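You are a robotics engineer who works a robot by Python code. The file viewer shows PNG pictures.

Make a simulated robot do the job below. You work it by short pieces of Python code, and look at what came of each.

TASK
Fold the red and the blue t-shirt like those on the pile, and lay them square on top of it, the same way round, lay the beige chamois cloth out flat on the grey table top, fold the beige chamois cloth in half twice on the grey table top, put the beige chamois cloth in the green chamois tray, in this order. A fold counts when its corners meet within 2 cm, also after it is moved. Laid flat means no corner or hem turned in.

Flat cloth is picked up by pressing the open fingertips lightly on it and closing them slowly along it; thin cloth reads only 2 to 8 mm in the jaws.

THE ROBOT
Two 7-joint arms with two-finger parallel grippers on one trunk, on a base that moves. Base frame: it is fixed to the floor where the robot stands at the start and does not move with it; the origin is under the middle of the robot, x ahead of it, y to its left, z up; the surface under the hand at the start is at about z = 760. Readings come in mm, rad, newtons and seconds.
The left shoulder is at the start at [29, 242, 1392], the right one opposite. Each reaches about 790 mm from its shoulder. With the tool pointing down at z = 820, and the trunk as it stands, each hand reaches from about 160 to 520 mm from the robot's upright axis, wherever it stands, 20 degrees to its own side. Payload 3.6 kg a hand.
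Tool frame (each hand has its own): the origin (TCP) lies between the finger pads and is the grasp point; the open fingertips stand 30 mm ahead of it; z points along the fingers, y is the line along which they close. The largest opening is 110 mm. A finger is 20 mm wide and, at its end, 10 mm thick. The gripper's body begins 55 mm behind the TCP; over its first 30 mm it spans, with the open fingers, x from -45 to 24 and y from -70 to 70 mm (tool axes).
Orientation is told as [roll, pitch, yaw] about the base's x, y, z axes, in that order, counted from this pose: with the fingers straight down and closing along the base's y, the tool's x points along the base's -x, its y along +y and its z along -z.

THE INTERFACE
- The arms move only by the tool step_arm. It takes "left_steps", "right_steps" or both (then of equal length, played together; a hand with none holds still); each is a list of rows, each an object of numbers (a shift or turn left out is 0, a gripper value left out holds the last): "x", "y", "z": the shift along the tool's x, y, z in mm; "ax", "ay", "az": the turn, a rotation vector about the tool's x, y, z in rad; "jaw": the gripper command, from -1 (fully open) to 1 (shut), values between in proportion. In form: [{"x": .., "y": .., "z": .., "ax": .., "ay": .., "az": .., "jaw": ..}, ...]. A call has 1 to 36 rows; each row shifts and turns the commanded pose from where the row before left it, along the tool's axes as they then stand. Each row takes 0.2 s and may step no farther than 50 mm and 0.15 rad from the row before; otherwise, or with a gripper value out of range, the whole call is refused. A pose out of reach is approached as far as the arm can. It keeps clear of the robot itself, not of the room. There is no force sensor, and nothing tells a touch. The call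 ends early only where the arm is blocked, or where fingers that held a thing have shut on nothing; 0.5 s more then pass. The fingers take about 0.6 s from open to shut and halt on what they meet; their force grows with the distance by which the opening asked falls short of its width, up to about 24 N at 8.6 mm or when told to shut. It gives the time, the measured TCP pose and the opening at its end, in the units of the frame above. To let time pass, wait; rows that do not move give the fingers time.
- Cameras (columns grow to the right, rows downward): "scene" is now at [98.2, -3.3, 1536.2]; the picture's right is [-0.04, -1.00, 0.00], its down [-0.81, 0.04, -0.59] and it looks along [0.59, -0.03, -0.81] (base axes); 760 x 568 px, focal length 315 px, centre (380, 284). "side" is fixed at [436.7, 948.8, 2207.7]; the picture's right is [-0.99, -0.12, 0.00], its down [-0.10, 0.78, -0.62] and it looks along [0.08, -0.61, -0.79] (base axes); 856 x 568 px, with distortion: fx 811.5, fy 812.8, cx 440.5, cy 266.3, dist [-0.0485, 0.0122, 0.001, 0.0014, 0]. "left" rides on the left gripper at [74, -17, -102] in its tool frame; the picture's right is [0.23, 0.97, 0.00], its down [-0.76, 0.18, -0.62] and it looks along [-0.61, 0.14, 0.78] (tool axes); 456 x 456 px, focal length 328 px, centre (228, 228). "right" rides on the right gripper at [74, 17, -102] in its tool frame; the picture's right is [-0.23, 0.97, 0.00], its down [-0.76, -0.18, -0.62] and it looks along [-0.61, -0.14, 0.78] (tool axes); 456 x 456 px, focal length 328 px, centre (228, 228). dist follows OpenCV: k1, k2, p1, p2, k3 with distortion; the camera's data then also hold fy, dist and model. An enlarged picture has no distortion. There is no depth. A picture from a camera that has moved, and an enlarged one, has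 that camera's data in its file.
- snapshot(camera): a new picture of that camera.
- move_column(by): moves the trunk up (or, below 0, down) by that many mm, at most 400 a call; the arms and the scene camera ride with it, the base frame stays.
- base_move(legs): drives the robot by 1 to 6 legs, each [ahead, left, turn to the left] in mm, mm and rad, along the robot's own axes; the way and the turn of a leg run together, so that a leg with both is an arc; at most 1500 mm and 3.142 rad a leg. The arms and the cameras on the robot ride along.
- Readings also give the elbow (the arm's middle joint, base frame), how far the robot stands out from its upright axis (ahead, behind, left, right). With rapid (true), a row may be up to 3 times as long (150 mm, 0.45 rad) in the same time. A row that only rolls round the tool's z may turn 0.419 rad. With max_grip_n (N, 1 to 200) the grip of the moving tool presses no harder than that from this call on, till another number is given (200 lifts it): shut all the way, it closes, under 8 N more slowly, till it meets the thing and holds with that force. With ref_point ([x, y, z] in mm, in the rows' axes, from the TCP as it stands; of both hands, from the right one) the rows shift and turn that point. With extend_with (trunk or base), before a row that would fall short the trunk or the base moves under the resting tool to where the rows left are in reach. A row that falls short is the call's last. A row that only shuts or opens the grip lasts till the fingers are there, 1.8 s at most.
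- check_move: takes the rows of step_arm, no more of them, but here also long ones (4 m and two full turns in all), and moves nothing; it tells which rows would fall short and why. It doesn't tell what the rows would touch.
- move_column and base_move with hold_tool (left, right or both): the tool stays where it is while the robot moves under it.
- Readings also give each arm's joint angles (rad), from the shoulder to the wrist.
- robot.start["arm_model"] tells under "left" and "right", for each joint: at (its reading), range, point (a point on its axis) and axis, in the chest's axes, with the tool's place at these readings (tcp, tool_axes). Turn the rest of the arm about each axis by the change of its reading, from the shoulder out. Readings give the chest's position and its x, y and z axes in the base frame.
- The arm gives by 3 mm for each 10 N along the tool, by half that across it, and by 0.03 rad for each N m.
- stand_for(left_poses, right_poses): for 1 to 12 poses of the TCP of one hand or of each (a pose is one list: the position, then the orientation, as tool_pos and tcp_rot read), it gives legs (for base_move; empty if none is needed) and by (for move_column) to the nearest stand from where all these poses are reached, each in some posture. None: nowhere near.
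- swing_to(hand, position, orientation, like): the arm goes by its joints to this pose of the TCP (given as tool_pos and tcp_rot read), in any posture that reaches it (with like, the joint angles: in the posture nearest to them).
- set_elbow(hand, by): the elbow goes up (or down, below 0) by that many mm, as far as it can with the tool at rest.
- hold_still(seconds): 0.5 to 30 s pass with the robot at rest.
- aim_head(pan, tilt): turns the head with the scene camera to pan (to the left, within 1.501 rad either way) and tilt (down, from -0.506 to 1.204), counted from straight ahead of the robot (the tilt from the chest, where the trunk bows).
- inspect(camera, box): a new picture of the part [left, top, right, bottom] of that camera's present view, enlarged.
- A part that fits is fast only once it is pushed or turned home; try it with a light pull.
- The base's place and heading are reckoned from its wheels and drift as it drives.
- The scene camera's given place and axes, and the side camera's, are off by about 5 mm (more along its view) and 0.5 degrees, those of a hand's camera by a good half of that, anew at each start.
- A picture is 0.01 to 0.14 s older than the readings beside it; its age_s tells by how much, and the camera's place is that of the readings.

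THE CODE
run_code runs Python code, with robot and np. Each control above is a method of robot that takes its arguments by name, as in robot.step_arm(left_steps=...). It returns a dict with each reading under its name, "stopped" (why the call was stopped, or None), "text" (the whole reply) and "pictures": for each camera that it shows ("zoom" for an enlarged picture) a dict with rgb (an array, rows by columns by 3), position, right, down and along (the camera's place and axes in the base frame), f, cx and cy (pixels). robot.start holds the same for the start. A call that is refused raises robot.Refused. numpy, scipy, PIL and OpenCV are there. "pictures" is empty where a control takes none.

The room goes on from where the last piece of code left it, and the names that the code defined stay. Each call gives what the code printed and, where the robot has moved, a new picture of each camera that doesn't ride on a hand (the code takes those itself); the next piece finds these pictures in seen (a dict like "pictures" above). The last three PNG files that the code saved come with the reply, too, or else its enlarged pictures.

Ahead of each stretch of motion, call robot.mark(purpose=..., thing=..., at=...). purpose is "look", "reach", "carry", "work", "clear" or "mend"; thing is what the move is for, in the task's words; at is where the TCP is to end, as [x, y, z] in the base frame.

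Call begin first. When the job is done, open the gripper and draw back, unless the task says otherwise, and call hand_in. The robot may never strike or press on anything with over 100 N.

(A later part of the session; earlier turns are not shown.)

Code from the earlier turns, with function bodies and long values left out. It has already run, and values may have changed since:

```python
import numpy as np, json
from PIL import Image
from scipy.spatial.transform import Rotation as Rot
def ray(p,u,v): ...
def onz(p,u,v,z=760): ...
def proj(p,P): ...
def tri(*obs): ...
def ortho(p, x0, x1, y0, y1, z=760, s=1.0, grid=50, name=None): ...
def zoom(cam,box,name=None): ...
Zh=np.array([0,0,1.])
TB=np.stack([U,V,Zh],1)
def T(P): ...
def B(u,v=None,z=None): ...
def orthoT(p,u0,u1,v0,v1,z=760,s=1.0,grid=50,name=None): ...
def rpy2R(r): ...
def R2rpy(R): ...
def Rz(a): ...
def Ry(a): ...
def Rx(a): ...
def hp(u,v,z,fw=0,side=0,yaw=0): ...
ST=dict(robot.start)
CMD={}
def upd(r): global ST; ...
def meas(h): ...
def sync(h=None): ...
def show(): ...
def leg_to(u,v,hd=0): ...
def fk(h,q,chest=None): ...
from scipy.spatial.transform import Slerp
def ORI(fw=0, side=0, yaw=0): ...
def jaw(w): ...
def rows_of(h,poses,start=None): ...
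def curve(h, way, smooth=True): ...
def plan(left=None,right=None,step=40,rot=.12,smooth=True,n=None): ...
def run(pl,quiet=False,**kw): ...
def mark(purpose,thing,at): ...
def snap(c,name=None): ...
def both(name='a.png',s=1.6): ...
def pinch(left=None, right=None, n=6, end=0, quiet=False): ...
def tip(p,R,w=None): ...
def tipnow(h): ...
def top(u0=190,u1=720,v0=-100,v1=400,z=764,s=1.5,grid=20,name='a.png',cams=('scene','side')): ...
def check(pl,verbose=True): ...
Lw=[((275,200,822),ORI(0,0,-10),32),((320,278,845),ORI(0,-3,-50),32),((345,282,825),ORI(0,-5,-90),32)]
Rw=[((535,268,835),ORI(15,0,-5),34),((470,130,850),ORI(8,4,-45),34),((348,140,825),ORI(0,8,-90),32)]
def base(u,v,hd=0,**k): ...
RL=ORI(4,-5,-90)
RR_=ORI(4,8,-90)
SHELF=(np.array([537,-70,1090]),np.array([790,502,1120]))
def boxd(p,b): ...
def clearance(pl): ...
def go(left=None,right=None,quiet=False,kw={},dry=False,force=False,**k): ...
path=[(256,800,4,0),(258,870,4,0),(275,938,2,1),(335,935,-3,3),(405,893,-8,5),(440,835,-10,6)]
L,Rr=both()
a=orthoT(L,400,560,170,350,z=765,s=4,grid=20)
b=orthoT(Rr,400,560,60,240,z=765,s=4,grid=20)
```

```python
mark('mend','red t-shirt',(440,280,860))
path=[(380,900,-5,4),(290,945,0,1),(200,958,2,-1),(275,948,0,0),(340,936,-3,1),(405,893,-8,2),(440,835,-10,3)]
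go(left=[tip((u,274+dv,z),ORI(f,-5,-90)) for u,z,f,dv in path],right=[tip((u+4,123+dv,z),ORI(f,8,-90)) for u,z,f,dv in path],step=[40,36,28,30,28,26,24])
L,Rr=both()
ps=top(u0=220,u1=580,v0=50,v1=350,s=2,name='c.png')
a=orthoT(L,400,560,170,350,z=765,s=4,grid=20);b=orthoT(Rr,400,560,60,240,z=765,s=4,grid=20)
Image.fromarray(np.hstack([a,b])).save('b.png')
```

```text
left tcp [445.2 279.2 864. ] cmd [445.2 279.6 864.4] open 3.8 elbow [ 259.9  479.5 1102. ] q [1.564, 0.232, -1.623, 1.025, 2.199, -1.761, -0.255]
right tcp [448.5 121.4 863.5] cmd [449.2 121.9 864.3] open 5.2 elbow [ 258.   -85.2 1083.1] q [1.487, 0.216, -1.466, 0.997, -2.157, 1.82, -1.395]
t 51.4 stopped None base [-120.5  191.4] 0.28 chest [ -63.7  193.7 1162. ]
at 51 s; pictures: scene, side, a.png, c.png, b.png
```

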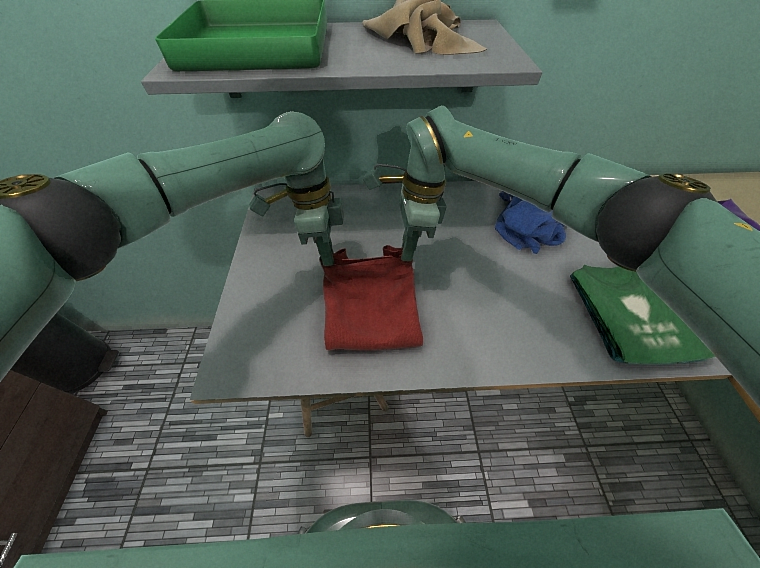

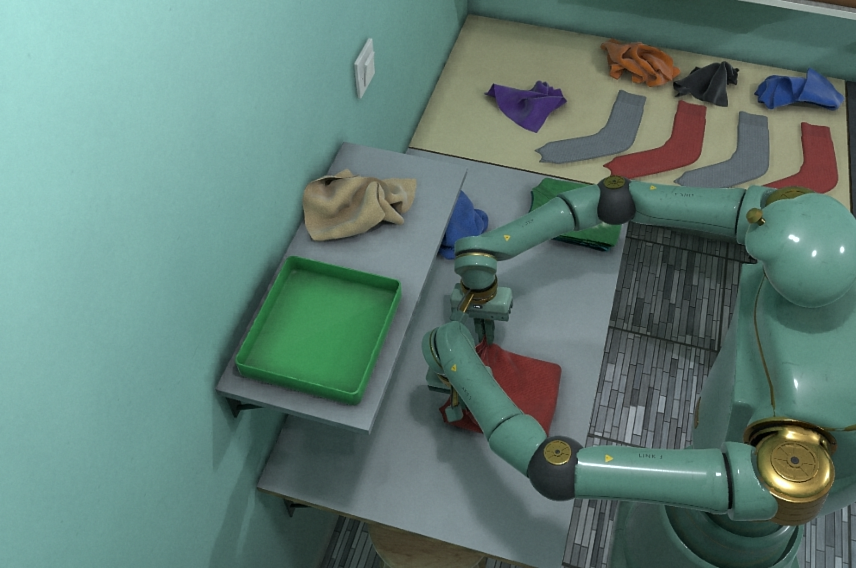

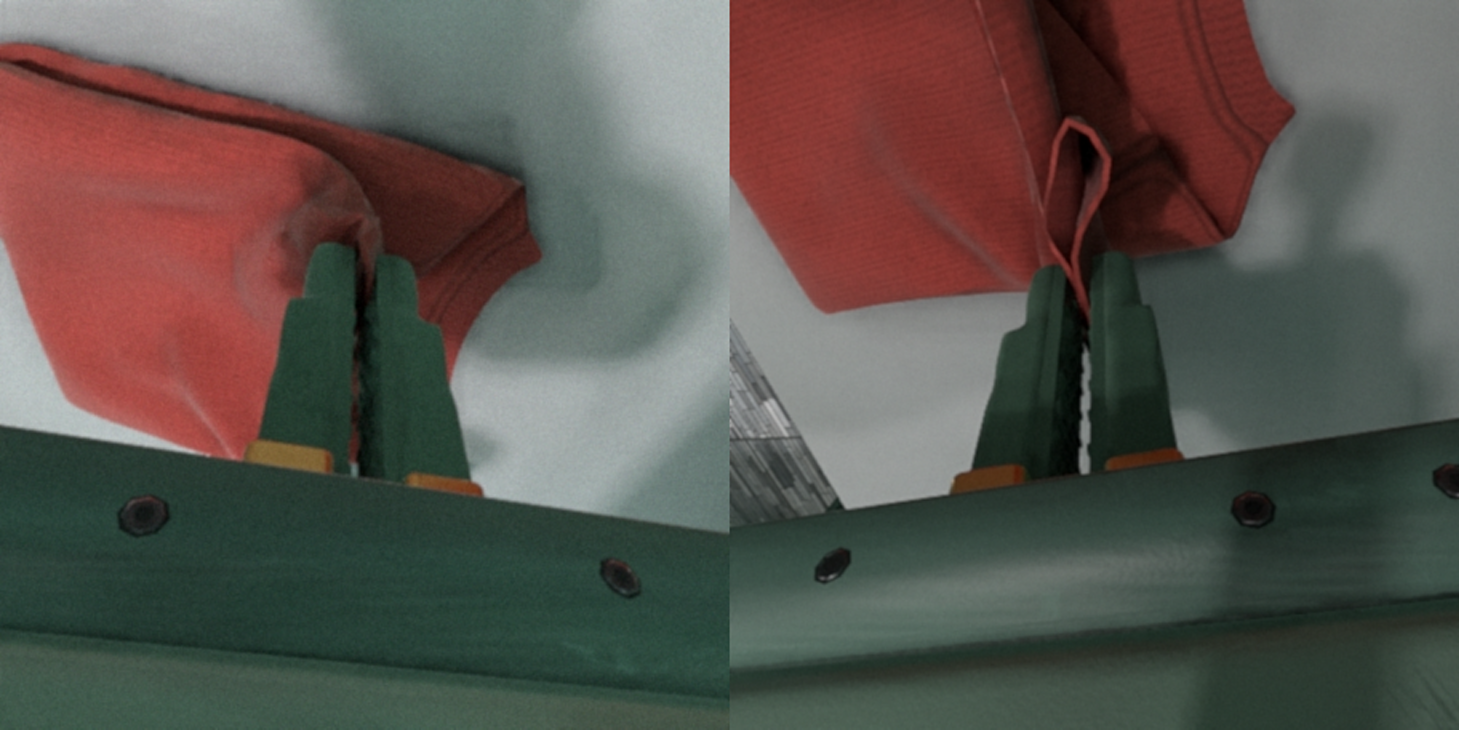

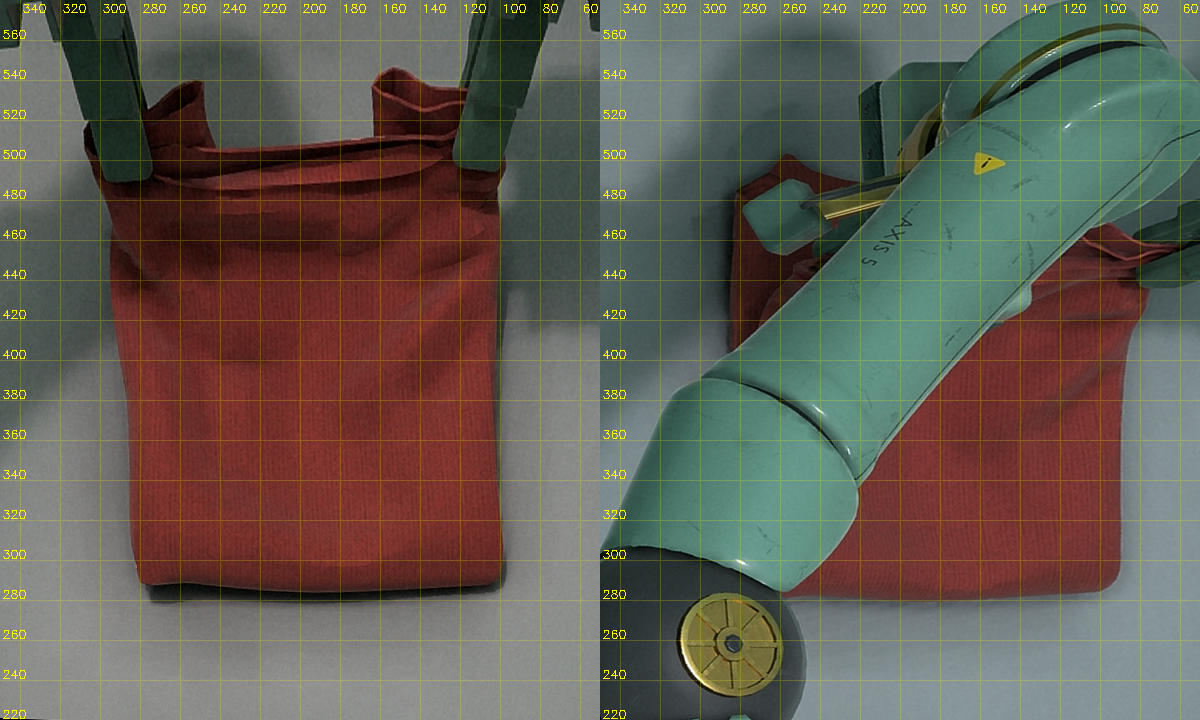

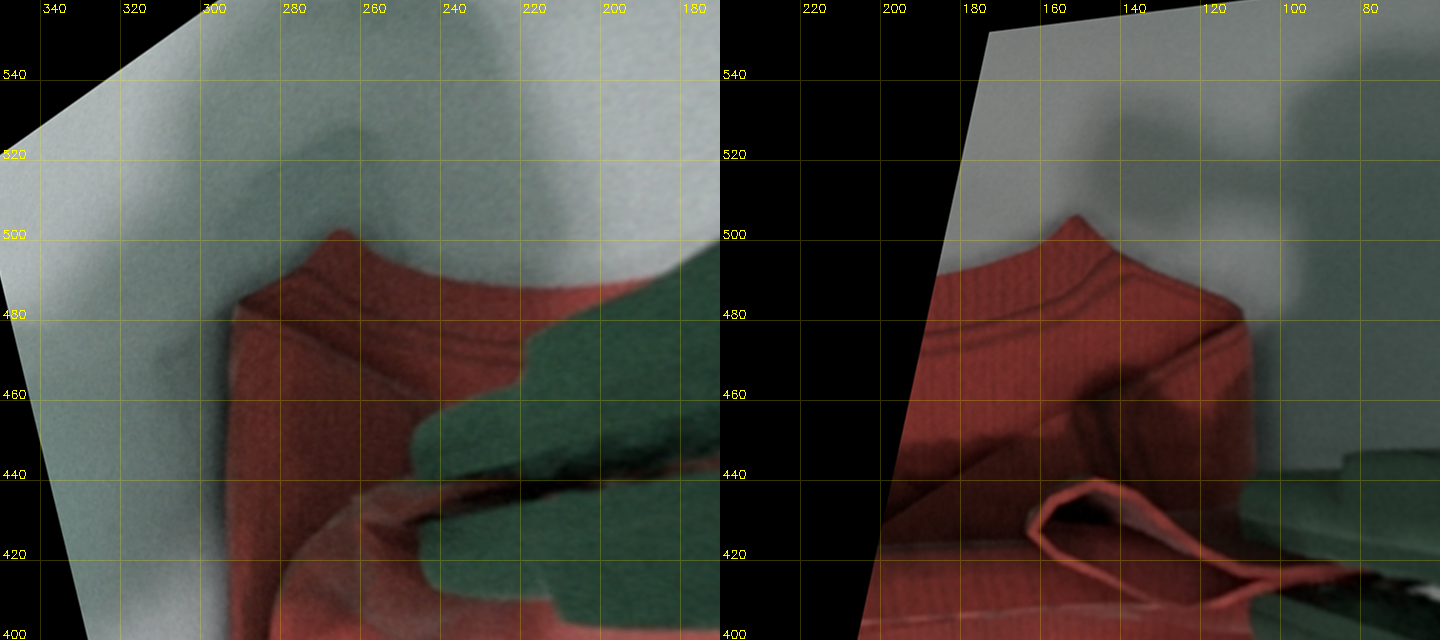

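```python
mark('work','red t-shirt',(465,278,802))
go(left=[tip((456,276,798),ORI(-8,-5,-90)),tip((462,275,774),ORI(-7,-5,-90))],right=[tip((458,125,798),ORI(-8,8,-90)),tip((462,124,774),ORI(-7,8,-90))],step=[18,12])
mark('clear','red t-shirt',(500,280,806))
go(left=[tip((476,275,775),ORI(-2,-5,-90),32),tip((503,275,775),ORI(4,-5,-90),32)],right=[tip((476,124,775),ORI(-2,8,-90),32),tip((503,124,775),ORI(4,8,-90),32)],step=8)
L,Rr=both()
ps=top(u0=220,u1=580,v0=50,v1=350,s=2,z=770,name='c.png')
```

```text
left tcp [466.2 278.3 804.3] cmd [465.7 277.6 803.7] open 3.8 elbow [ 254.6  447.3 1068. ] q [1.45, 0.127, -1.599, 0.785, 2.047, -1.628, -0.449]
right tcp [466.  119.5 802.9] cmd [465.7 119.9 803.5] open 5.2 elbow [ 251.7  -58.6 1055.9] q [1.398, 0.129, -1.468, 0.785, -2.168, 1.66, -1.447]
t 52.9 stopped None base [-120.5  191.4] 0.28 chest [ -63.9  194.  1162. ]
left tcp [500.8 278.3 804.2] cmd [500.9 277.6 804.8] open 31.8 elbow [ 254.2  450.2 1069.8] q [1.452, 0.136, -1.607, 0.801, 1.85, -1.429, -0.48]
right tcp [501.3 119.5 804. ] cmd [500.9 119.8 804.6] open 32.5 elbow [ 248.9  -60.3 1049.9] q [1.368, 0.134, -1.395, 0.806, -2.293, 1.499, -1.346]
t 54.4 stopped None base [-120.5  191.4] 0.28 chest [ -63.9  193.9 1162.7]
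at 55 s; pictures: scene, side, a.png, c.png
```

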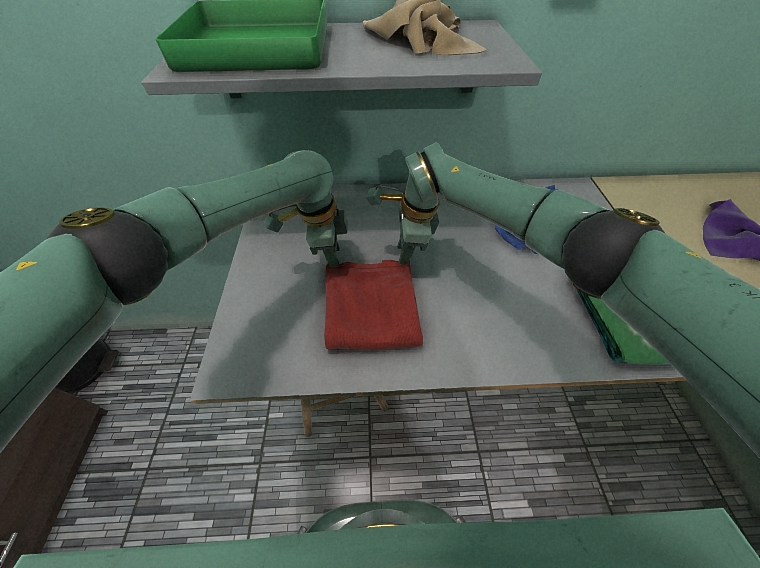

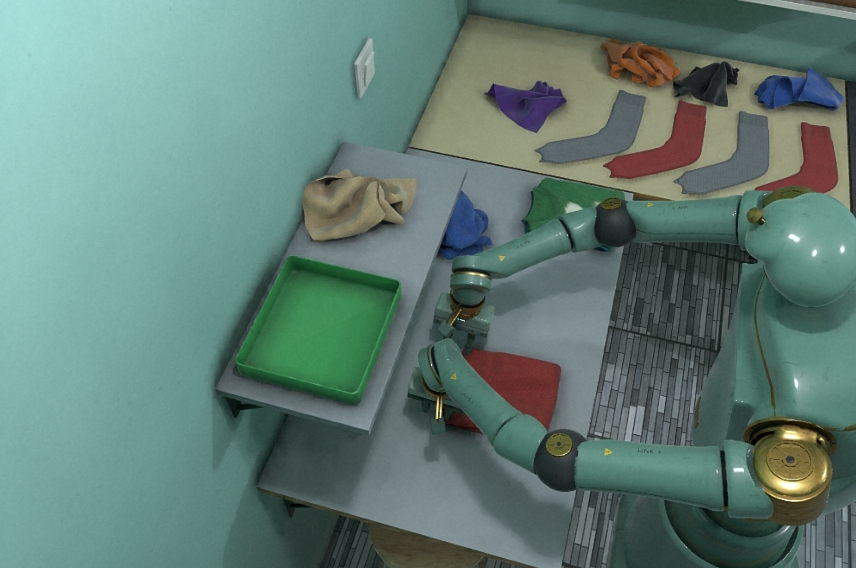

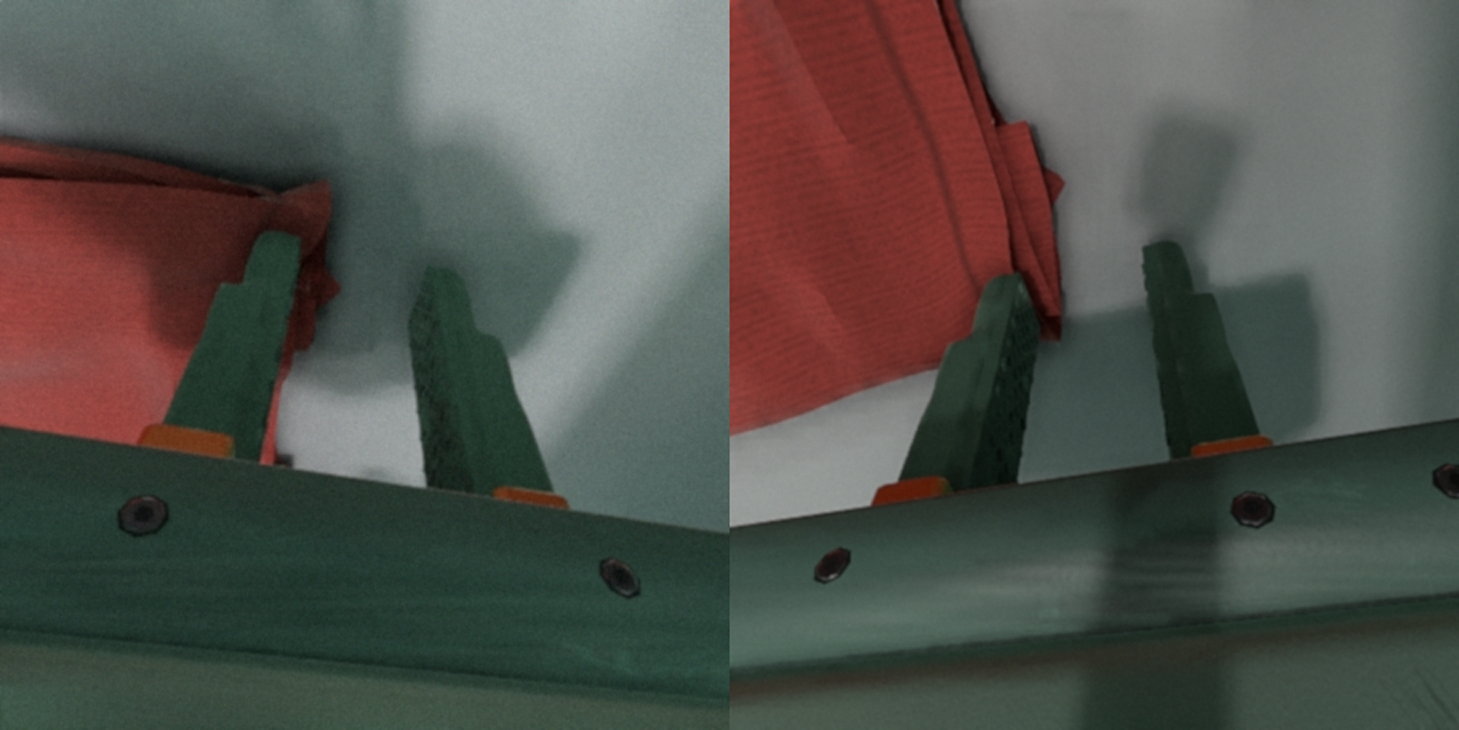

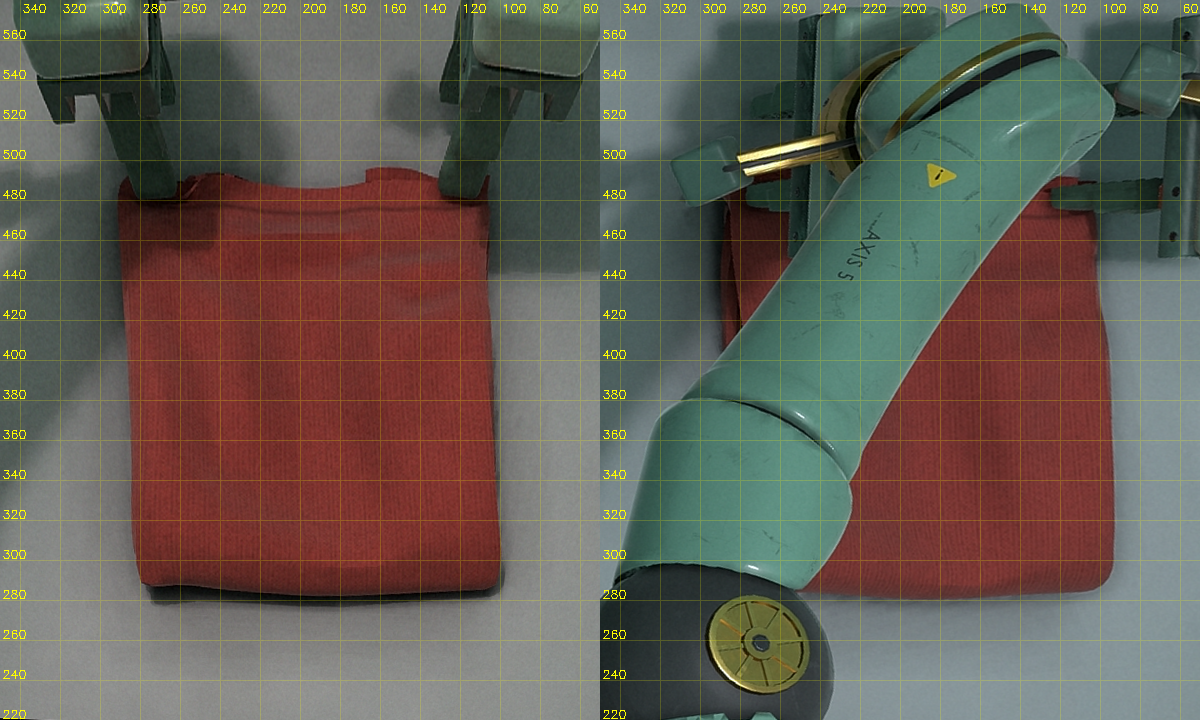

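```python
def OG(h,th=0,yin=45,cam=None):
    a=np.radians(yin);s=1 if h=='left' else -1
    z=np.array([np.cos(a),-s*np.sin(a),0]);x=np.array([np.sin(a),s*np.cos(a),0])
    if cam is None: cam=1 if h=='left' else -1
    x=x*cam
    return TB@Ry(th)@np.stack([x,np.cross(z,x),z],1)
def longcheck(left=None,right=None):
    kw={}
    for h,w in(('left',left),('right',right)):
        if w: kw[h+'_steps']=rows_of(h,[(B(x[0]),x[1],None) for x in w])
    print(robot.check_move(**kw)['text'])
c=197
Lw=[tip((480,275,830),ORI(0,0,-70)),tip((388,197,790),ORI(0,0,0)),tip((388,197,765),ORI(0,0,-90)),tip((330,197,765),ORI(0,0,-175)),tip((276,197,765),ORI(0,0,-180)),tip((260,240,830),ORI(15,-15,-165)),tip((170,300,800),OG('left')),tip((197,c+68,762),OG('left')),tip((240,c+68,900),OG('left',40)),tip((200,c+68,1030),OG('left',80)),tip((280,c+68,930),OG('left',110)),tip((320,c+68,815),OG('left',135))]
Rw=[tip((480,100,830),ORI(0,8,-90)),tip((380,-50,850),ORI(10,10,-60)),tip((300,-20,850),ORI(20,20,-50)),tip((220,0,830),ORI(35,35,-45)),tip((170,40,800),OG('right')),tip((170,40,800),OG('right')),tip((170,90,790),OG('right')),tip((197,c-68,762),OG('right')),tip((240,c-68,900),OG('right',40)),tip((200,c-68,1030),OG('right',80)),tip((280,c-68,930),OG('right',110)),tip((320,c-68,815),OG('right',135))]
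longcheck(Lw,Rw)
longcheck(Lw,None);longcheck(None,Rw)
```

```text
left hand would fall short: row 9, 10, 11 (row 9: joint 4 at its end (1 is at the shoulder); short by 19.0 mm and 0.087 rad; another posture of the arm reaches the last pose; with extend_with the robot looks for a place from which the rows are in reach)
right hand would fall short: row 4, 9, 10, 11 (row 4: joint 4, 5 at its end (1 is at the shoulder); short by 33.0 mm and 0.122 rad; another posture of the arm reaches the last pose; with extend_with the robot looks for a place from which the rows are in reach)
left hand would fall short: row 9, 10, 11 (row 9: joint 4 at its end (1 is at the shoulder); short by 19.0 mm and 0.087 rad; another posture of the arm reaches the last pose; with extend_with the robot looks for a place from which the rows are in reach)
right hand would fall short: row 4, 9, 10, 11 (row 4: joint 4, 5 at its end (1 is at the shoulder); short by 22.0 mm and 0.07 rad; another posture of the arm reaches the last pose; with extend_with the robot looks for a place from which the rows are in reach)
at 55 s; pictures: scene, side
```

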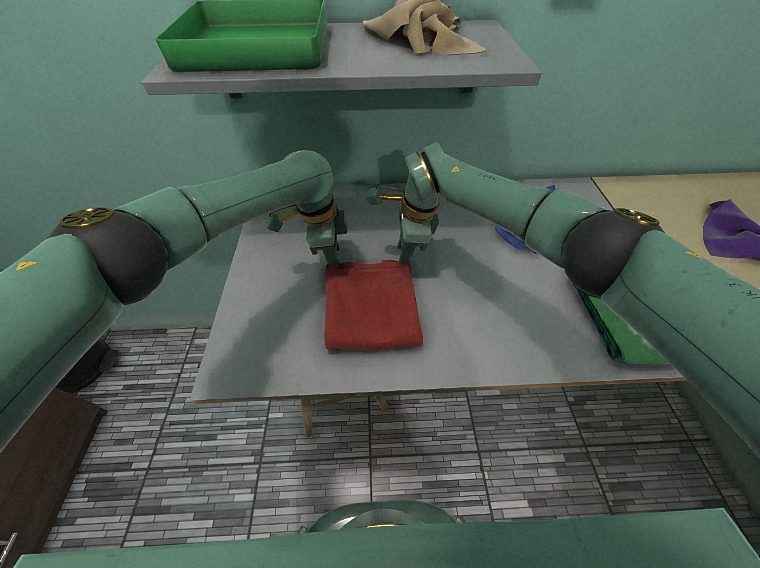

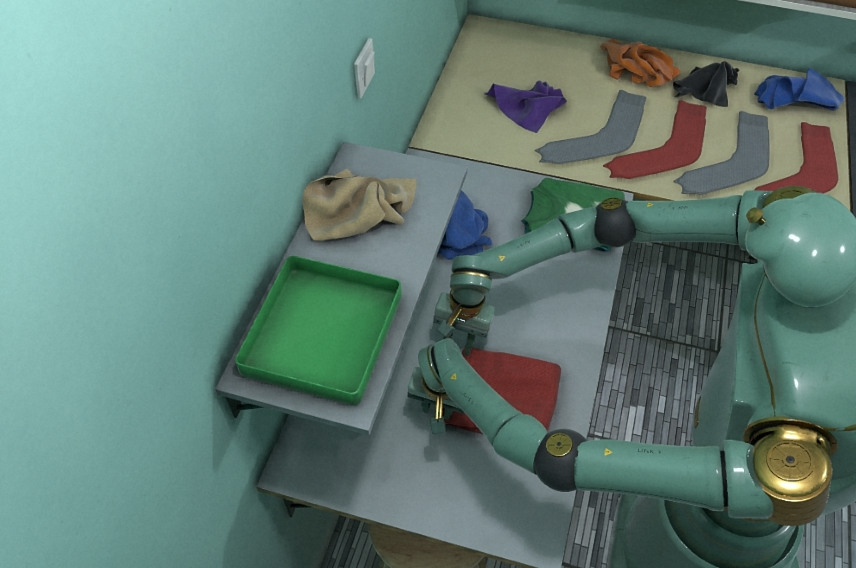

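```python
for q4 in(0.035,.5,1,2,2.3,2.51):
    q=list(ST['left_joint angles']);q[3]=q4;_,_,pts=fk('left',q);print(q4,np.linalg.norm(pts[5]-pts[1]).round())
Lw=[tip((480,275,830),ORI(0,0,-70)),tip((388,197,790),ORI(0,0,0)),tip((388,197,765),ORI(0,0,-90)),tip((330,197,765),ORI(0,0,-175)),tip((276,197,765),ORI(0,0,-180)),tip((260,240,830),ORI(15,-15,-165)),tip((170,300,800),OG('left'))]
Rw=[tip((480,100,830),ORI(0,8,-90)),tip((400,-20,850),ORI(10,10,-60)),tip((360,30,850),ORI(20,20,-50)),tip((280,60,820),ORI(35,35,-45)),tip((190,60,790),OG('right',15)),tip((170,80,790),OG('right')),tip((170,90,790),OG('right'))]
com=[(197,762,0),(250,870,35),(330,960,70),(380,1030,100),(180+0,1010,125),(260,930,128),(355,815,132)]
Lw+=[tip((u,c+68,z),OG('left',t)) for u,z,t in com];Rw+=[tip((u,c-68,z),OG('right',t)) for u,z,t in com]
longcheck(Lw,Rw)
```

```text
0.035 601.0
0.5 596.0
1 555.0
2 374.0
2.3 299.0
2.51 243.0
right hand would fall short: row 4, 5 (row 4: joint 5 at its end (1 is at the shoulder); short by 37.0 mm and 0.14 rad; another posture of the arm reaches the last pose; with extend_with the robot looks for a place from which the rows are in reach)
at 55 s; pictures: scene, side
```

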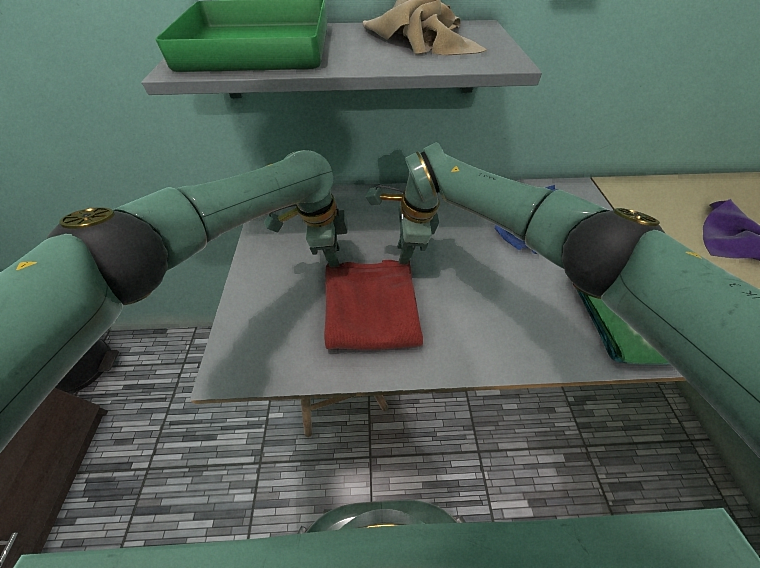

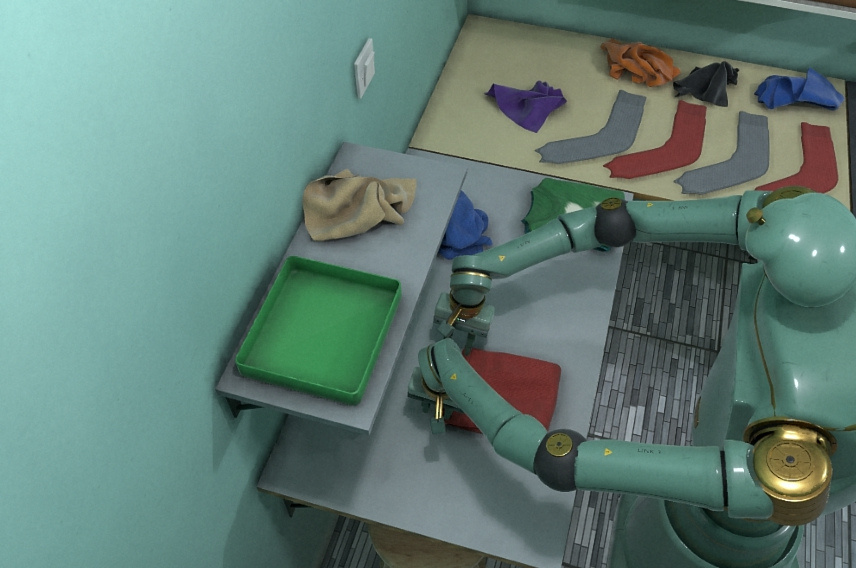

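```python
from scipy.optimize import least_squares
def swivel(pts):
    s,e,w=pts[1],pts[3],pts[5];a=(w-s)/np.linalg.norm(w-s)
    dn=-Zh-(-Zh@a)*a;dn/=np.linalg.norm(dn);ev=(e-s)-((e-s)@a)*a
    return np.degrees(np.arctan2(np.cross(dn,ev)@a,dn@ev))
def ik(h,P,R,q0,sw):
    def f(q):
        p,r,pts=fk(h,q)
        return np.r_[p-P,200*Rot.from_matrix(R.T@r).as_rotvec(),3*(swivel(pts)-sw)]
    s=least_squares(f,q0);return s.x,np.linalg.norm(s.fun)
for h in('left','right'): print(h,swivel(fk(h,ST[h+'_joint angles'])[2]))
def trace(h,way,sw,q0=None,sub=6):
    q=np.array(q0 if q0 is not None else ST[h+'_joint angles']);P0,Rp=fk(h,q)[:2];s0=swivel(fk(h,q)[2])
    for i,w in enumerate(way):
        sl=Slerp([0,1],Rot.from_matrix([Rp,w[1]]));s1=sw[i] if hasattr(sw,'__len__') else sw
        for t in np.linspace(0,1,sub+1)[1:]:
            q,e=ik(h,P0+(B(w[0])-P0)*t,sl(t).as_matrix(),q,s0+(s1-s0)*t)
        P0,Rp,s0=B(w[0]),w[1],s1
        print(i,q.round(2),round(e),T(fk(h,q)[2][3]))
    return q
for sw in(-90,-60,-35):
    print('right',sw);trace('right',Rw,sw)
print('left');trace('left',Lw,70);
```

```text
left 87.71338688897833
right -75.32912385038215
right -90
0 [ 1.55  0.29 -1.62  1.05 -2.03  1.55 -1.27] 0 [ 257.7 -108.2 1101. ]
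1 [ 1.5   0.88 -1.56  1.81 -2.21  1.41 -1.53] 0 [ 170.4 -270.2 1107.5]
2 [ 1.41  0.97 -1.58  2.1  -2.41  1.15 -1.28] 0 [ 145.2 -289.1 1095.1]
3 [ 1.    1.1  -1.6   2.39 -3.28  0.94 -0.67] 0 [  79.7 -312.1 1045.4]
4 [-0.34  0.94 -0.63  2.13 -5.59  0.31  1.26] 0 [-119.2 -289.6  974.8]
5 [-0.25  0.89 -0.84  1.99 -5.78  0.65  0.99] 0 [-112.4 -276.   955.9]
6 [-0.07  0.93 -1.07  2.   -5.57  0.74  0.77] 0 [ -79.9 -283.2  955.8]
7 [ 0.64  0.8  -1.91  1.85 -5.2   1.19  0.38] 0 [  55.9 -251.6  943.5]
8 [ 1.04  1.05 -1.76  2.44 -3.76  0.75  0.04] 0 [  91.1 -303.2 1038.3]
9 [ 1.59  0.97 -1.59  2.2  -1.91  0.77 -0.69] 0 [ 154.9 -288.  1129.2]
10 [ 1.79  0.74 -1.57  1.64 -1.25  1.29 -1.1 ] 0 [ 206.7 -235.2 1172.2]
11 [ 1.68  0.99 -1.58  2.24 -1.13  1.14 -0.64] 0 [ 152.7 -291.3 1146.9]
12 [ 1.49  0.82 -1.59  1.82 -1.17  1.29 -0.95] 0 [ 184.2 -254.5 1101.6]
13 [ 1.32  0.45 -1.59  1.01 -1.23  1.63 -1.46] 0 [ 224.4 -156.1 1039.7]
right -60
0 [ 1.3   0.24 -1.09  1.05 -2.63  1.9  -1.49] 0 [ 241.7  -94.7 1040. ]
1 [ 0.97  0.73 -0.82  1.81 -2.71  1.94 -1.92] 0 [ 146.1 -240.5 1001.8]
2 [ 0.77  0.8  -0.78  2.1  -2.72  1.64 -1.74] 0 [ 103.9 -257.1  979.3]
3 [ 0.2   0.89 -0.68  2.39 -3.06  1.08 -1.35] 0 [ -14.  -278.4  949.5]
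4 [-0.57  0.53 -0.19  2.13 -1.18  0.43 -3.4 ] 0 [-205.9 -202.1  940. ]
5 [-0.55  0.53 -0.32  1.99 -0.54  0.57 -4.35] 0 [-203.8 -198.   935.5]
6 [-0.48  0.62 -0.46  2.   -0.22  0.51 -4.62] 0 [-182.1 -219.5  936.6]
7 [ 0.07  0.78 -1.16  1.85  0.77  0.71 -5.54] 0 [ -56.3 -248.9  919.5]
8 [ 0.21  0.91 -0.83  2.44  3.15  0.67 -7.12] 0 [ -16.3 -280.4  951.3]
9 [ 0.93  0.8  -0.8   2.2   4.06  1.34 -7.27] 0 [ 132.  -255.6 1004.5]
10 [ 1.35  0.61 -0.91  1.64  4.45  1.74 -7.37] 0 [ 210.7 -208.3 1072.9]
11 [ 1.    0.8  -0.78  2.24  4.65  1.65 -6.82] 0 [ 141.4 -257.7 1019.1]
12 [ 0.98  0.68 -0.89  1.82  4.56  1.75 -7.17] 0 [ 154.5 -226.7  996. ]
13 [ 1.07  0.38 -1.02  1.01  4.45  1.93 -7.73] 0 [ 199.  -141.1  985.3]
right -35
0 [ 1.14  0.1  -0.68  1.05 -3.16  2.17 -1.77] 0 [ 225.8  -60.8 1001. ]
1 [ 0.74  0.46 -0.4   1.81 -3.27  2.38 -2.4 ] 0 [ 131.7 -176.7  934.4]
2 [ 0.52  0.49 -0.39  2.1  -3.09  2.04 -2.2 ] 0 [  76.4 -186.   905.4]
3 [-0.05  0.54 -0.32  2.39 -3.02  1.3  -1.87] 0 [ -75.1 -201.7  888.3]
4 [-0.6   0.17  0.06  2.13 -1.68  0.87 -3.29] 0 [-236.1 -101.9  917.8]
5 [-0.62  0.18 -0.04  1.99 -1.25  0.87 -3.94] 0 [-241.3 -104.1  922.5]
6 [-0.6   0.29 -0.15  2.   -1.07  0.73 -4.02] 0 [-233.2 -132.1  924.3]
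7 [-0.27  0.58 -0.66  1.85  0.02  0.48 -4.84] 0 [-139.  -202.7  904.1]
8 [-0.11  0.59 -0.43  2.44  0.81 -0.87 -4.22] 0 [ -91.7 -210.3  895.9]
9 [ 0.67  0.49 -0.41  2.2   1.73 -1.83 -3.32] 0 [ 114.  -182.7  925. ]
10 [ 1.12  0.38 -0.49  1.64  2.35 -2.22 -2.86] 0 [ 211.3 -150.  1009.5]
11 [ 0.74  0.49 -0.4   2.24  2.62 -2.19 -2.27] 0 [ 130.6 -183.3  937.5]
12 [ 0.74  0.42 -0.47  1.82  2.52 -2.26 -2.59] 0 [ 133.2 -163.9  928.7]
13 [ 0.92  0.24 -0.58  1.01  2.37 -2.25 -3.12] 0 [ 181.8 -106.9  950.6]
left
0 [ 1.41  0.15 -1.29  0.95  1.78 -1.89  0.14] 0 [ 252.8  453.7 1065.1]
1 [ 1.3   0.12 -1.4   1.28  1.72 -1.87  1.72] 0 [ 239.8  444.8 1030.1]
2 [ 1.27  0.1  -1.42  1.22  1.66 -1.81  0.09] 0 [ 235.1  440.2 1020. ]
3 [ 1.23  0.19 -1.47  1.51  1.66 -1.87 -1.17] 0 [ 227.3  466.6 1008.5]
4 [ 1.2   0.24 -1.52  1.72  1.65 -1.91 -1.06] 0 [ 220.9  480.7 1000.8]
5 [ 1.15  0.58 -1.44  2.25  1.33 -1.77 -0.7 ] 0 [ 185.9  582.6 1007.6]
6 [-0.42  0.74 -0.58  2.04 -2.75 -0.5   1.62] 0 [-159.9  634.4  946.3]
7 [ 0.18  0.82 -1.31  1.85 -1.87 -0.8   1.08] 0 [-35.5 645.5 927.2]
8 [ 0.38  1.01 -1.03  2.44  0.18 -0.63 -0.24] 0 [  8.5 685.9 978.9]
9 [ 1.1   0.9  -1.    2.19  1.68 -1.15 -0.28] 0 [ 134.4  664.8 1044.2]
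10 [ 1.48  0.69 -1.11  1.64  2.45 -1.59 -0.14] 0 [ 206.5  613.8 1104.5]
11 [ 1.17  0.91 -0.99  2.24  2.54 -1.48  0.3 ] 0 [ 140.   667.6 1059.6]
12 [ 1.12  0.76 -1.09  1.82  2.55 -1.6   0.05] 0 [ 160.5  632.9 1029.6]
13 [ 1.15  0.42 -1.2   1.    2.66 -1.83 -0.29] 0 [ 205.3  539.5 1002.9]
at 55 s; pictures: none, as the robot has not moved
```

```python
def lc(left=None,right=None):
    kw={}
    for h,w in(('left',left),('right',right)):
        if w: kw[h+'_steps']=rows_of(h,[(B(x[0]),x[1],None) for x in w])
    t=robot.check_move(**kw)['text'];return t.replace('; with extend_with the robot looks for a place from which the rows are in reach','').replace(' (1 is at the shoulder)','')
for yin in(45,30):
  for cam in(-1,1):
    tail=[tip((170,90,790),OG('right',0,yin,cam))]+[tip((u,c-68,z),OG('right',t,yin,cam)) for u,z,t in com]
    y0=-90+yin if cam==-1 else 90+yin
    for nm,mid in dict(fw=[tip((430,0,860),ORI(30,0,-70)),tip((350,0,870),ORI(60,0,-60))],
                   side=[tip((400,50,860),ORI(0,45,-70)),tip((300,60,870),ORI(20,70,-60))],
                   far=[tip((430,-60,880),ORI(20,0,-70)),tip((380,-80,900),OG('right',35,10,-1)),tip((250,-20,860),OG('right',0,15,-1))],
                   dir=[tip((400,0,880),OG('right',45,yin,-1)),tip((300,30,860),OG('right',0,yin,-1))]).items():
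        w=[tip((480,100,830),ORI(0,8,-90))]+mid
        if cam==1: w=w+[tip((220,60,850),OG('right',0,yin,-1)@Rz(90))]
        print(yin,cam,nm,len(w),lc(None,w+tail))
```

```text
45 -1 fw 3 right hand would fall short: row 3, 4, 5, 6, 7 (row 3: joint 5 at its end; short by 65.0 mm and 0.401 rad; another posture of the arm reaches the last pose)
45 -1 side 3 right hand would fall short: row 4, 5, 6 (row 4: joint 7 at its end; short by 56.0 mm and 0.332 rad; another posture of the arm reaches the last pose)
45 -1 far 4 right hand would fall short: row 3, 4, 5, 6, 7 (row 3: joint 5 at its end; short by 21.0 mm and 0.209 rad; another posture of the arm reaches the last pose)
45 -1 dir 3 every row is in reach
45 1 fw 4 right hand would fall short: row 3, 4, 5 (row 3: joint 5 at its end; short by 65.0 mm and 0.401 rad; another posture of the arm reaches the last pose)
45 1 side 4 every row is in reach
45 1 far 5 right hand would fall short: row 3, 4, 5 (row 3: joint 5 at its end; short by 21.0 mm and 0.209 rad; another posture of the arm reaches the last pose)
45 1 dir 4 every row is in reach
30 -1 fw 3 right hand would fall short: row 3, 4, 5, 6, 7 (row 3: joint 5 at its end; short by 65.0 mm and 0.401 rad; another posture of the arm reaches the last pose)
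30 -1 side 3 right hand would fall short: row 6, 7, 8 (row 6: joint 4 at its end; short by 8.0 mm and 0.035 rad; another posture of the arm reaches the last pose)
30 -1 far 4 right hand would fall short: row 3, 4, 5, 6, 7, 8 (row 3: joint 5 at its end; short by 21.0 mm and 0.209 rad; another posture of the arm reaches the last pose)
30 -1 dir 3 right hand would fall short: row 6, 7, 8, 9, 10, 11 (row 6: the arm would meet the robot's body; short by 38.0 mm and 0.175 rad; another posture of the arm reaches the last pose)
30 1 fw 4 right hand would fall short: row 3, 4, 5, 7, 8, 9, 10, 11, 12 (row 3: joint 5 at its end; short by 65.0 mm and 0.401 rad; another posture of the arm reaches the last pose)
30 1 side 4 right hand would fall short: row 7, 8, 9 (row 7: joint 4 at its end; short by 8.0 mm and 0.035 rad; another posture of the arm reaches the last pose)
30 1 far 5 right hand would fall short: row 3, 4, 5, 8, 9, 10 (row 3: joint 5 at its end; short by 21.0 mm and 0.209 rad; another posture of the arm reaches the last pose)
30 1 dir 4 right hand would fall short: row 7, 8, 9 (row 7: joint 4 at its end; short by 8.0 mm and 0.035 rad; another posture of the arm reaches the last pose)
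at 55 s; pictures: scene, side
```

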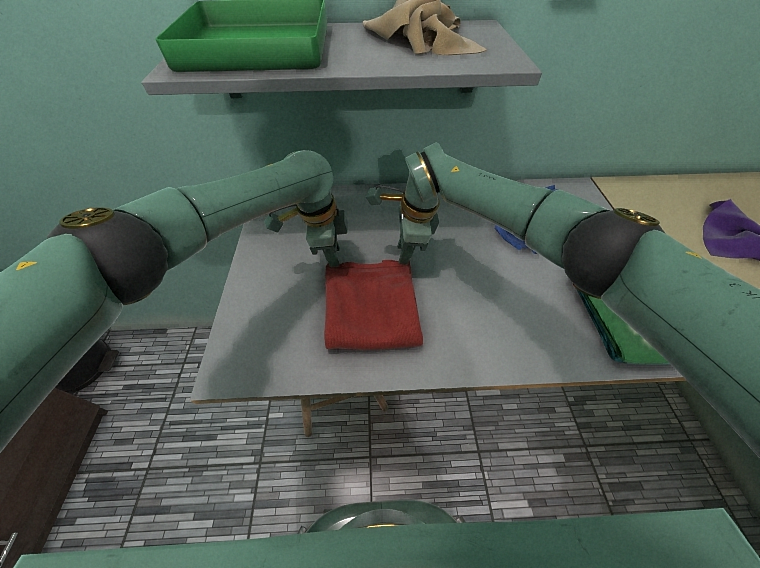

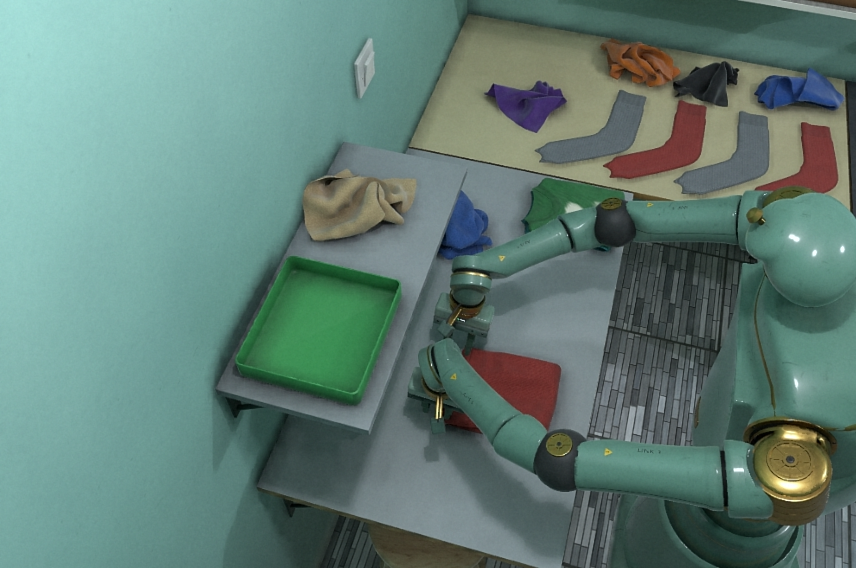

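```python
mark('reach','red t-shirt',(388,197,796))
go(left=[tip((503,275,800),ORI(4,-5,-85),40),tip((440,235,815),ORI(2,-2,-45),75),tip((388,197,795),ORI(0,0,0),100)],
   right=[tip((503,120,800),ORI(4,8,-90),32),tip((470,50,845),ORI(15,25,-85),40),tip((400,-20,880),OG('right',45),50)],step=[20,35,35],rot=.14)
L=snap('left')
go(left=[tip((388,197,764.5),ORI(0,0,0))],step=9)
ps=top(u0=220,u1=580,v0=50,v1=350,s=2,z=770,name='c.png')
Image.fromarray(np.hstack([L['rgb'],snap('left')['rgb']])).save('a.png')
```

```text
left tcp [387.9 196.6 825. ] cmd [388. 197. 825.] open 99.8 elbow [ 265.3  436.  1123.2] q [1.656, 0.086, -1.939, 1.286, 1.997, -1.405, 1.611]
right tcp [384.6 -42.3 894.7] cmd [385.  -41.2 895. ] open 48.3 elbow [  44.1 -323.  1040.9] q [0.675, 1.15, -0.831, 1.909, -1.555, 0.569, -1.812]
t 57.6 stopped None base [-120.5  191.4] 0.28 chest [ -64.   193.9 1162.7]
left tcp [388.4 196.3 797.5] cmd [388.  197.  794.5] open 99.8 elbow [ 262.3  430.1 1103. ] q [1.593, 0.068, -1.946, 1.225, 1.946, -1.368, 1.573]
right tcp [384.4 -42.  894.9] cmd [385.  -41.2 895. ] open 48.3 elbow [  44.9 -323.  1040. ] q [0.677, 1.148, -0.833, 1.908, -1.557, 0.572, -1.812]
t 58.7 stopped None base [-120.5  191.4] 0.28 chest [ -64.9  193.9 1163.1]
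at 59 s; pictures: scene, side, c.png, a.png
```

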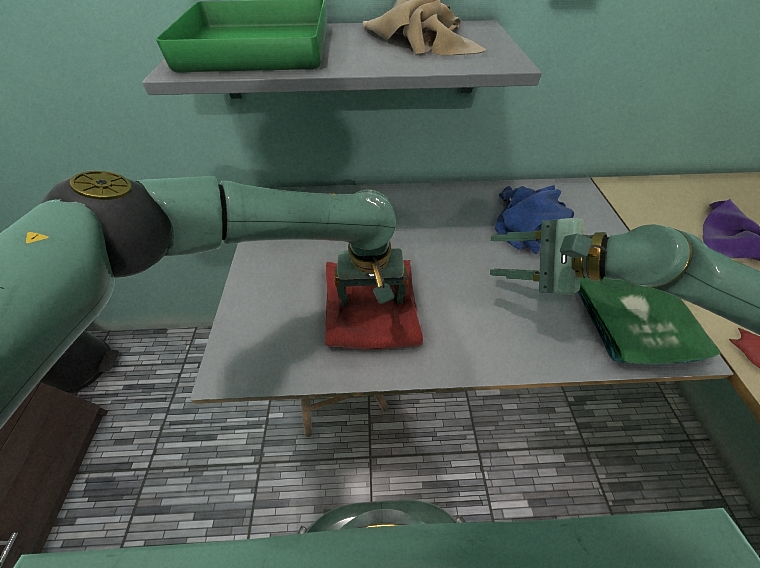

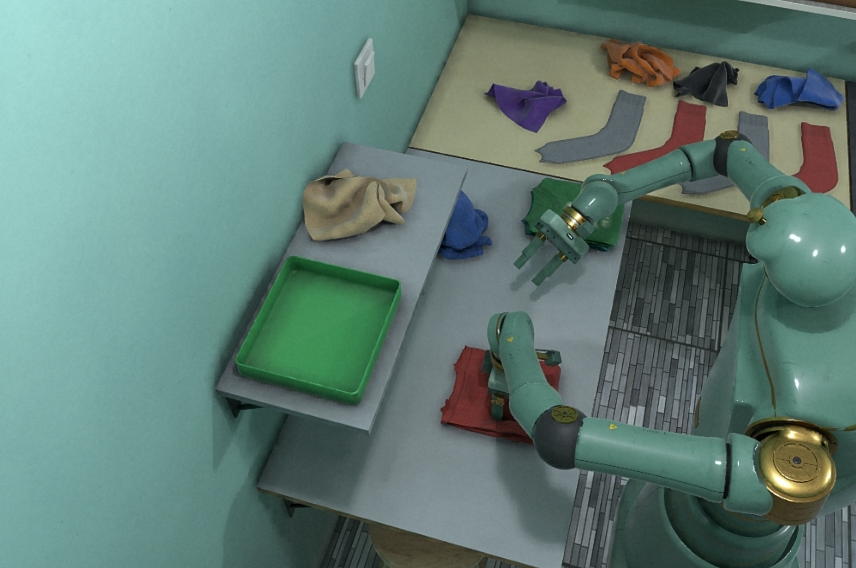

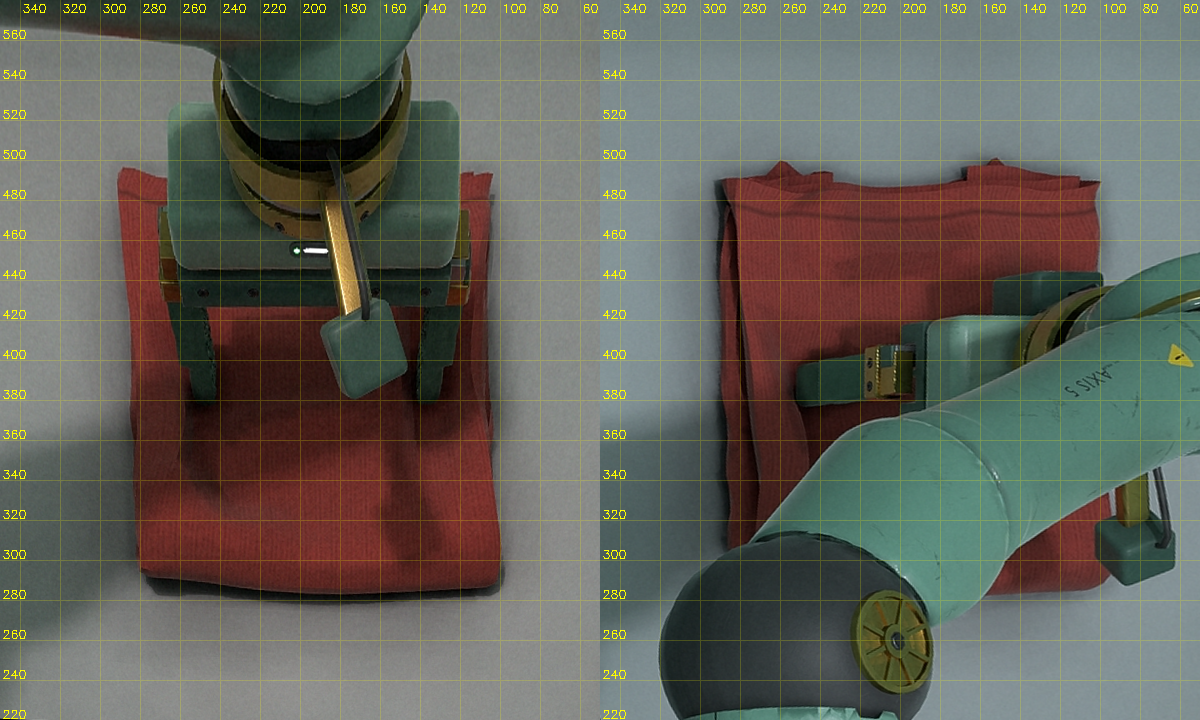

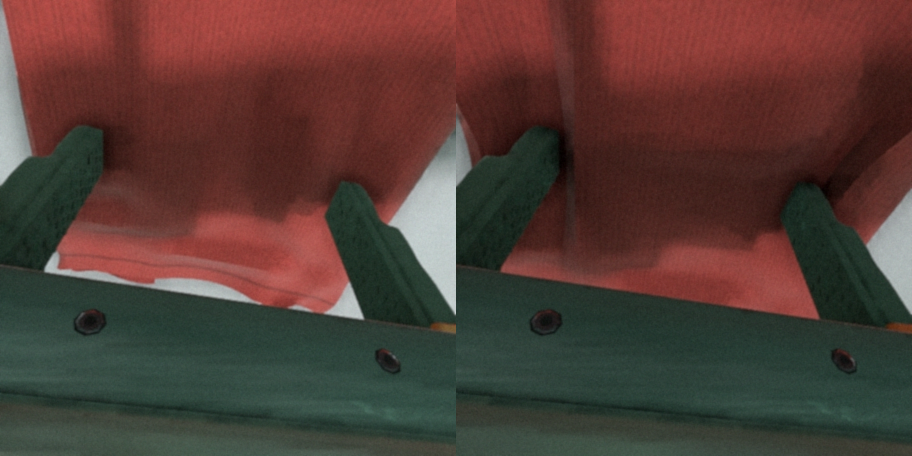

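```python
mark('work','red t-shirt',(276,197,796))
go(left=[tip((384,197,765.3),ORI(0,0,-45))],rot=.1)
ps=top(u0=220,u1=580,v0=50,v1=350,s=2,z=770,name='c.png')
```

```text
left tcp [383.9 196.9 797.6] cmd [384.  197.  795.3] open 99.8 elbow [ 261.2  438.2 1092.1] q [1.552, 0.096, -1.873, 1.257, 1.895, -1.428, 0.829]
right tcp [384.4 -42.1 894.8] cmd [385.  -41.2 895. ] open 48.3 elbow [  44.9 -323.  1040. ] q [0.679, 1.15, -0.833, 1.909, -1.557, 0.572, -1.81]
t 60.8 stopped None base [-120.5  191.4] 0.28 chest [ -64.5  193.7 1162.4]
at 61 s; pictures: scene, side, c.png
```

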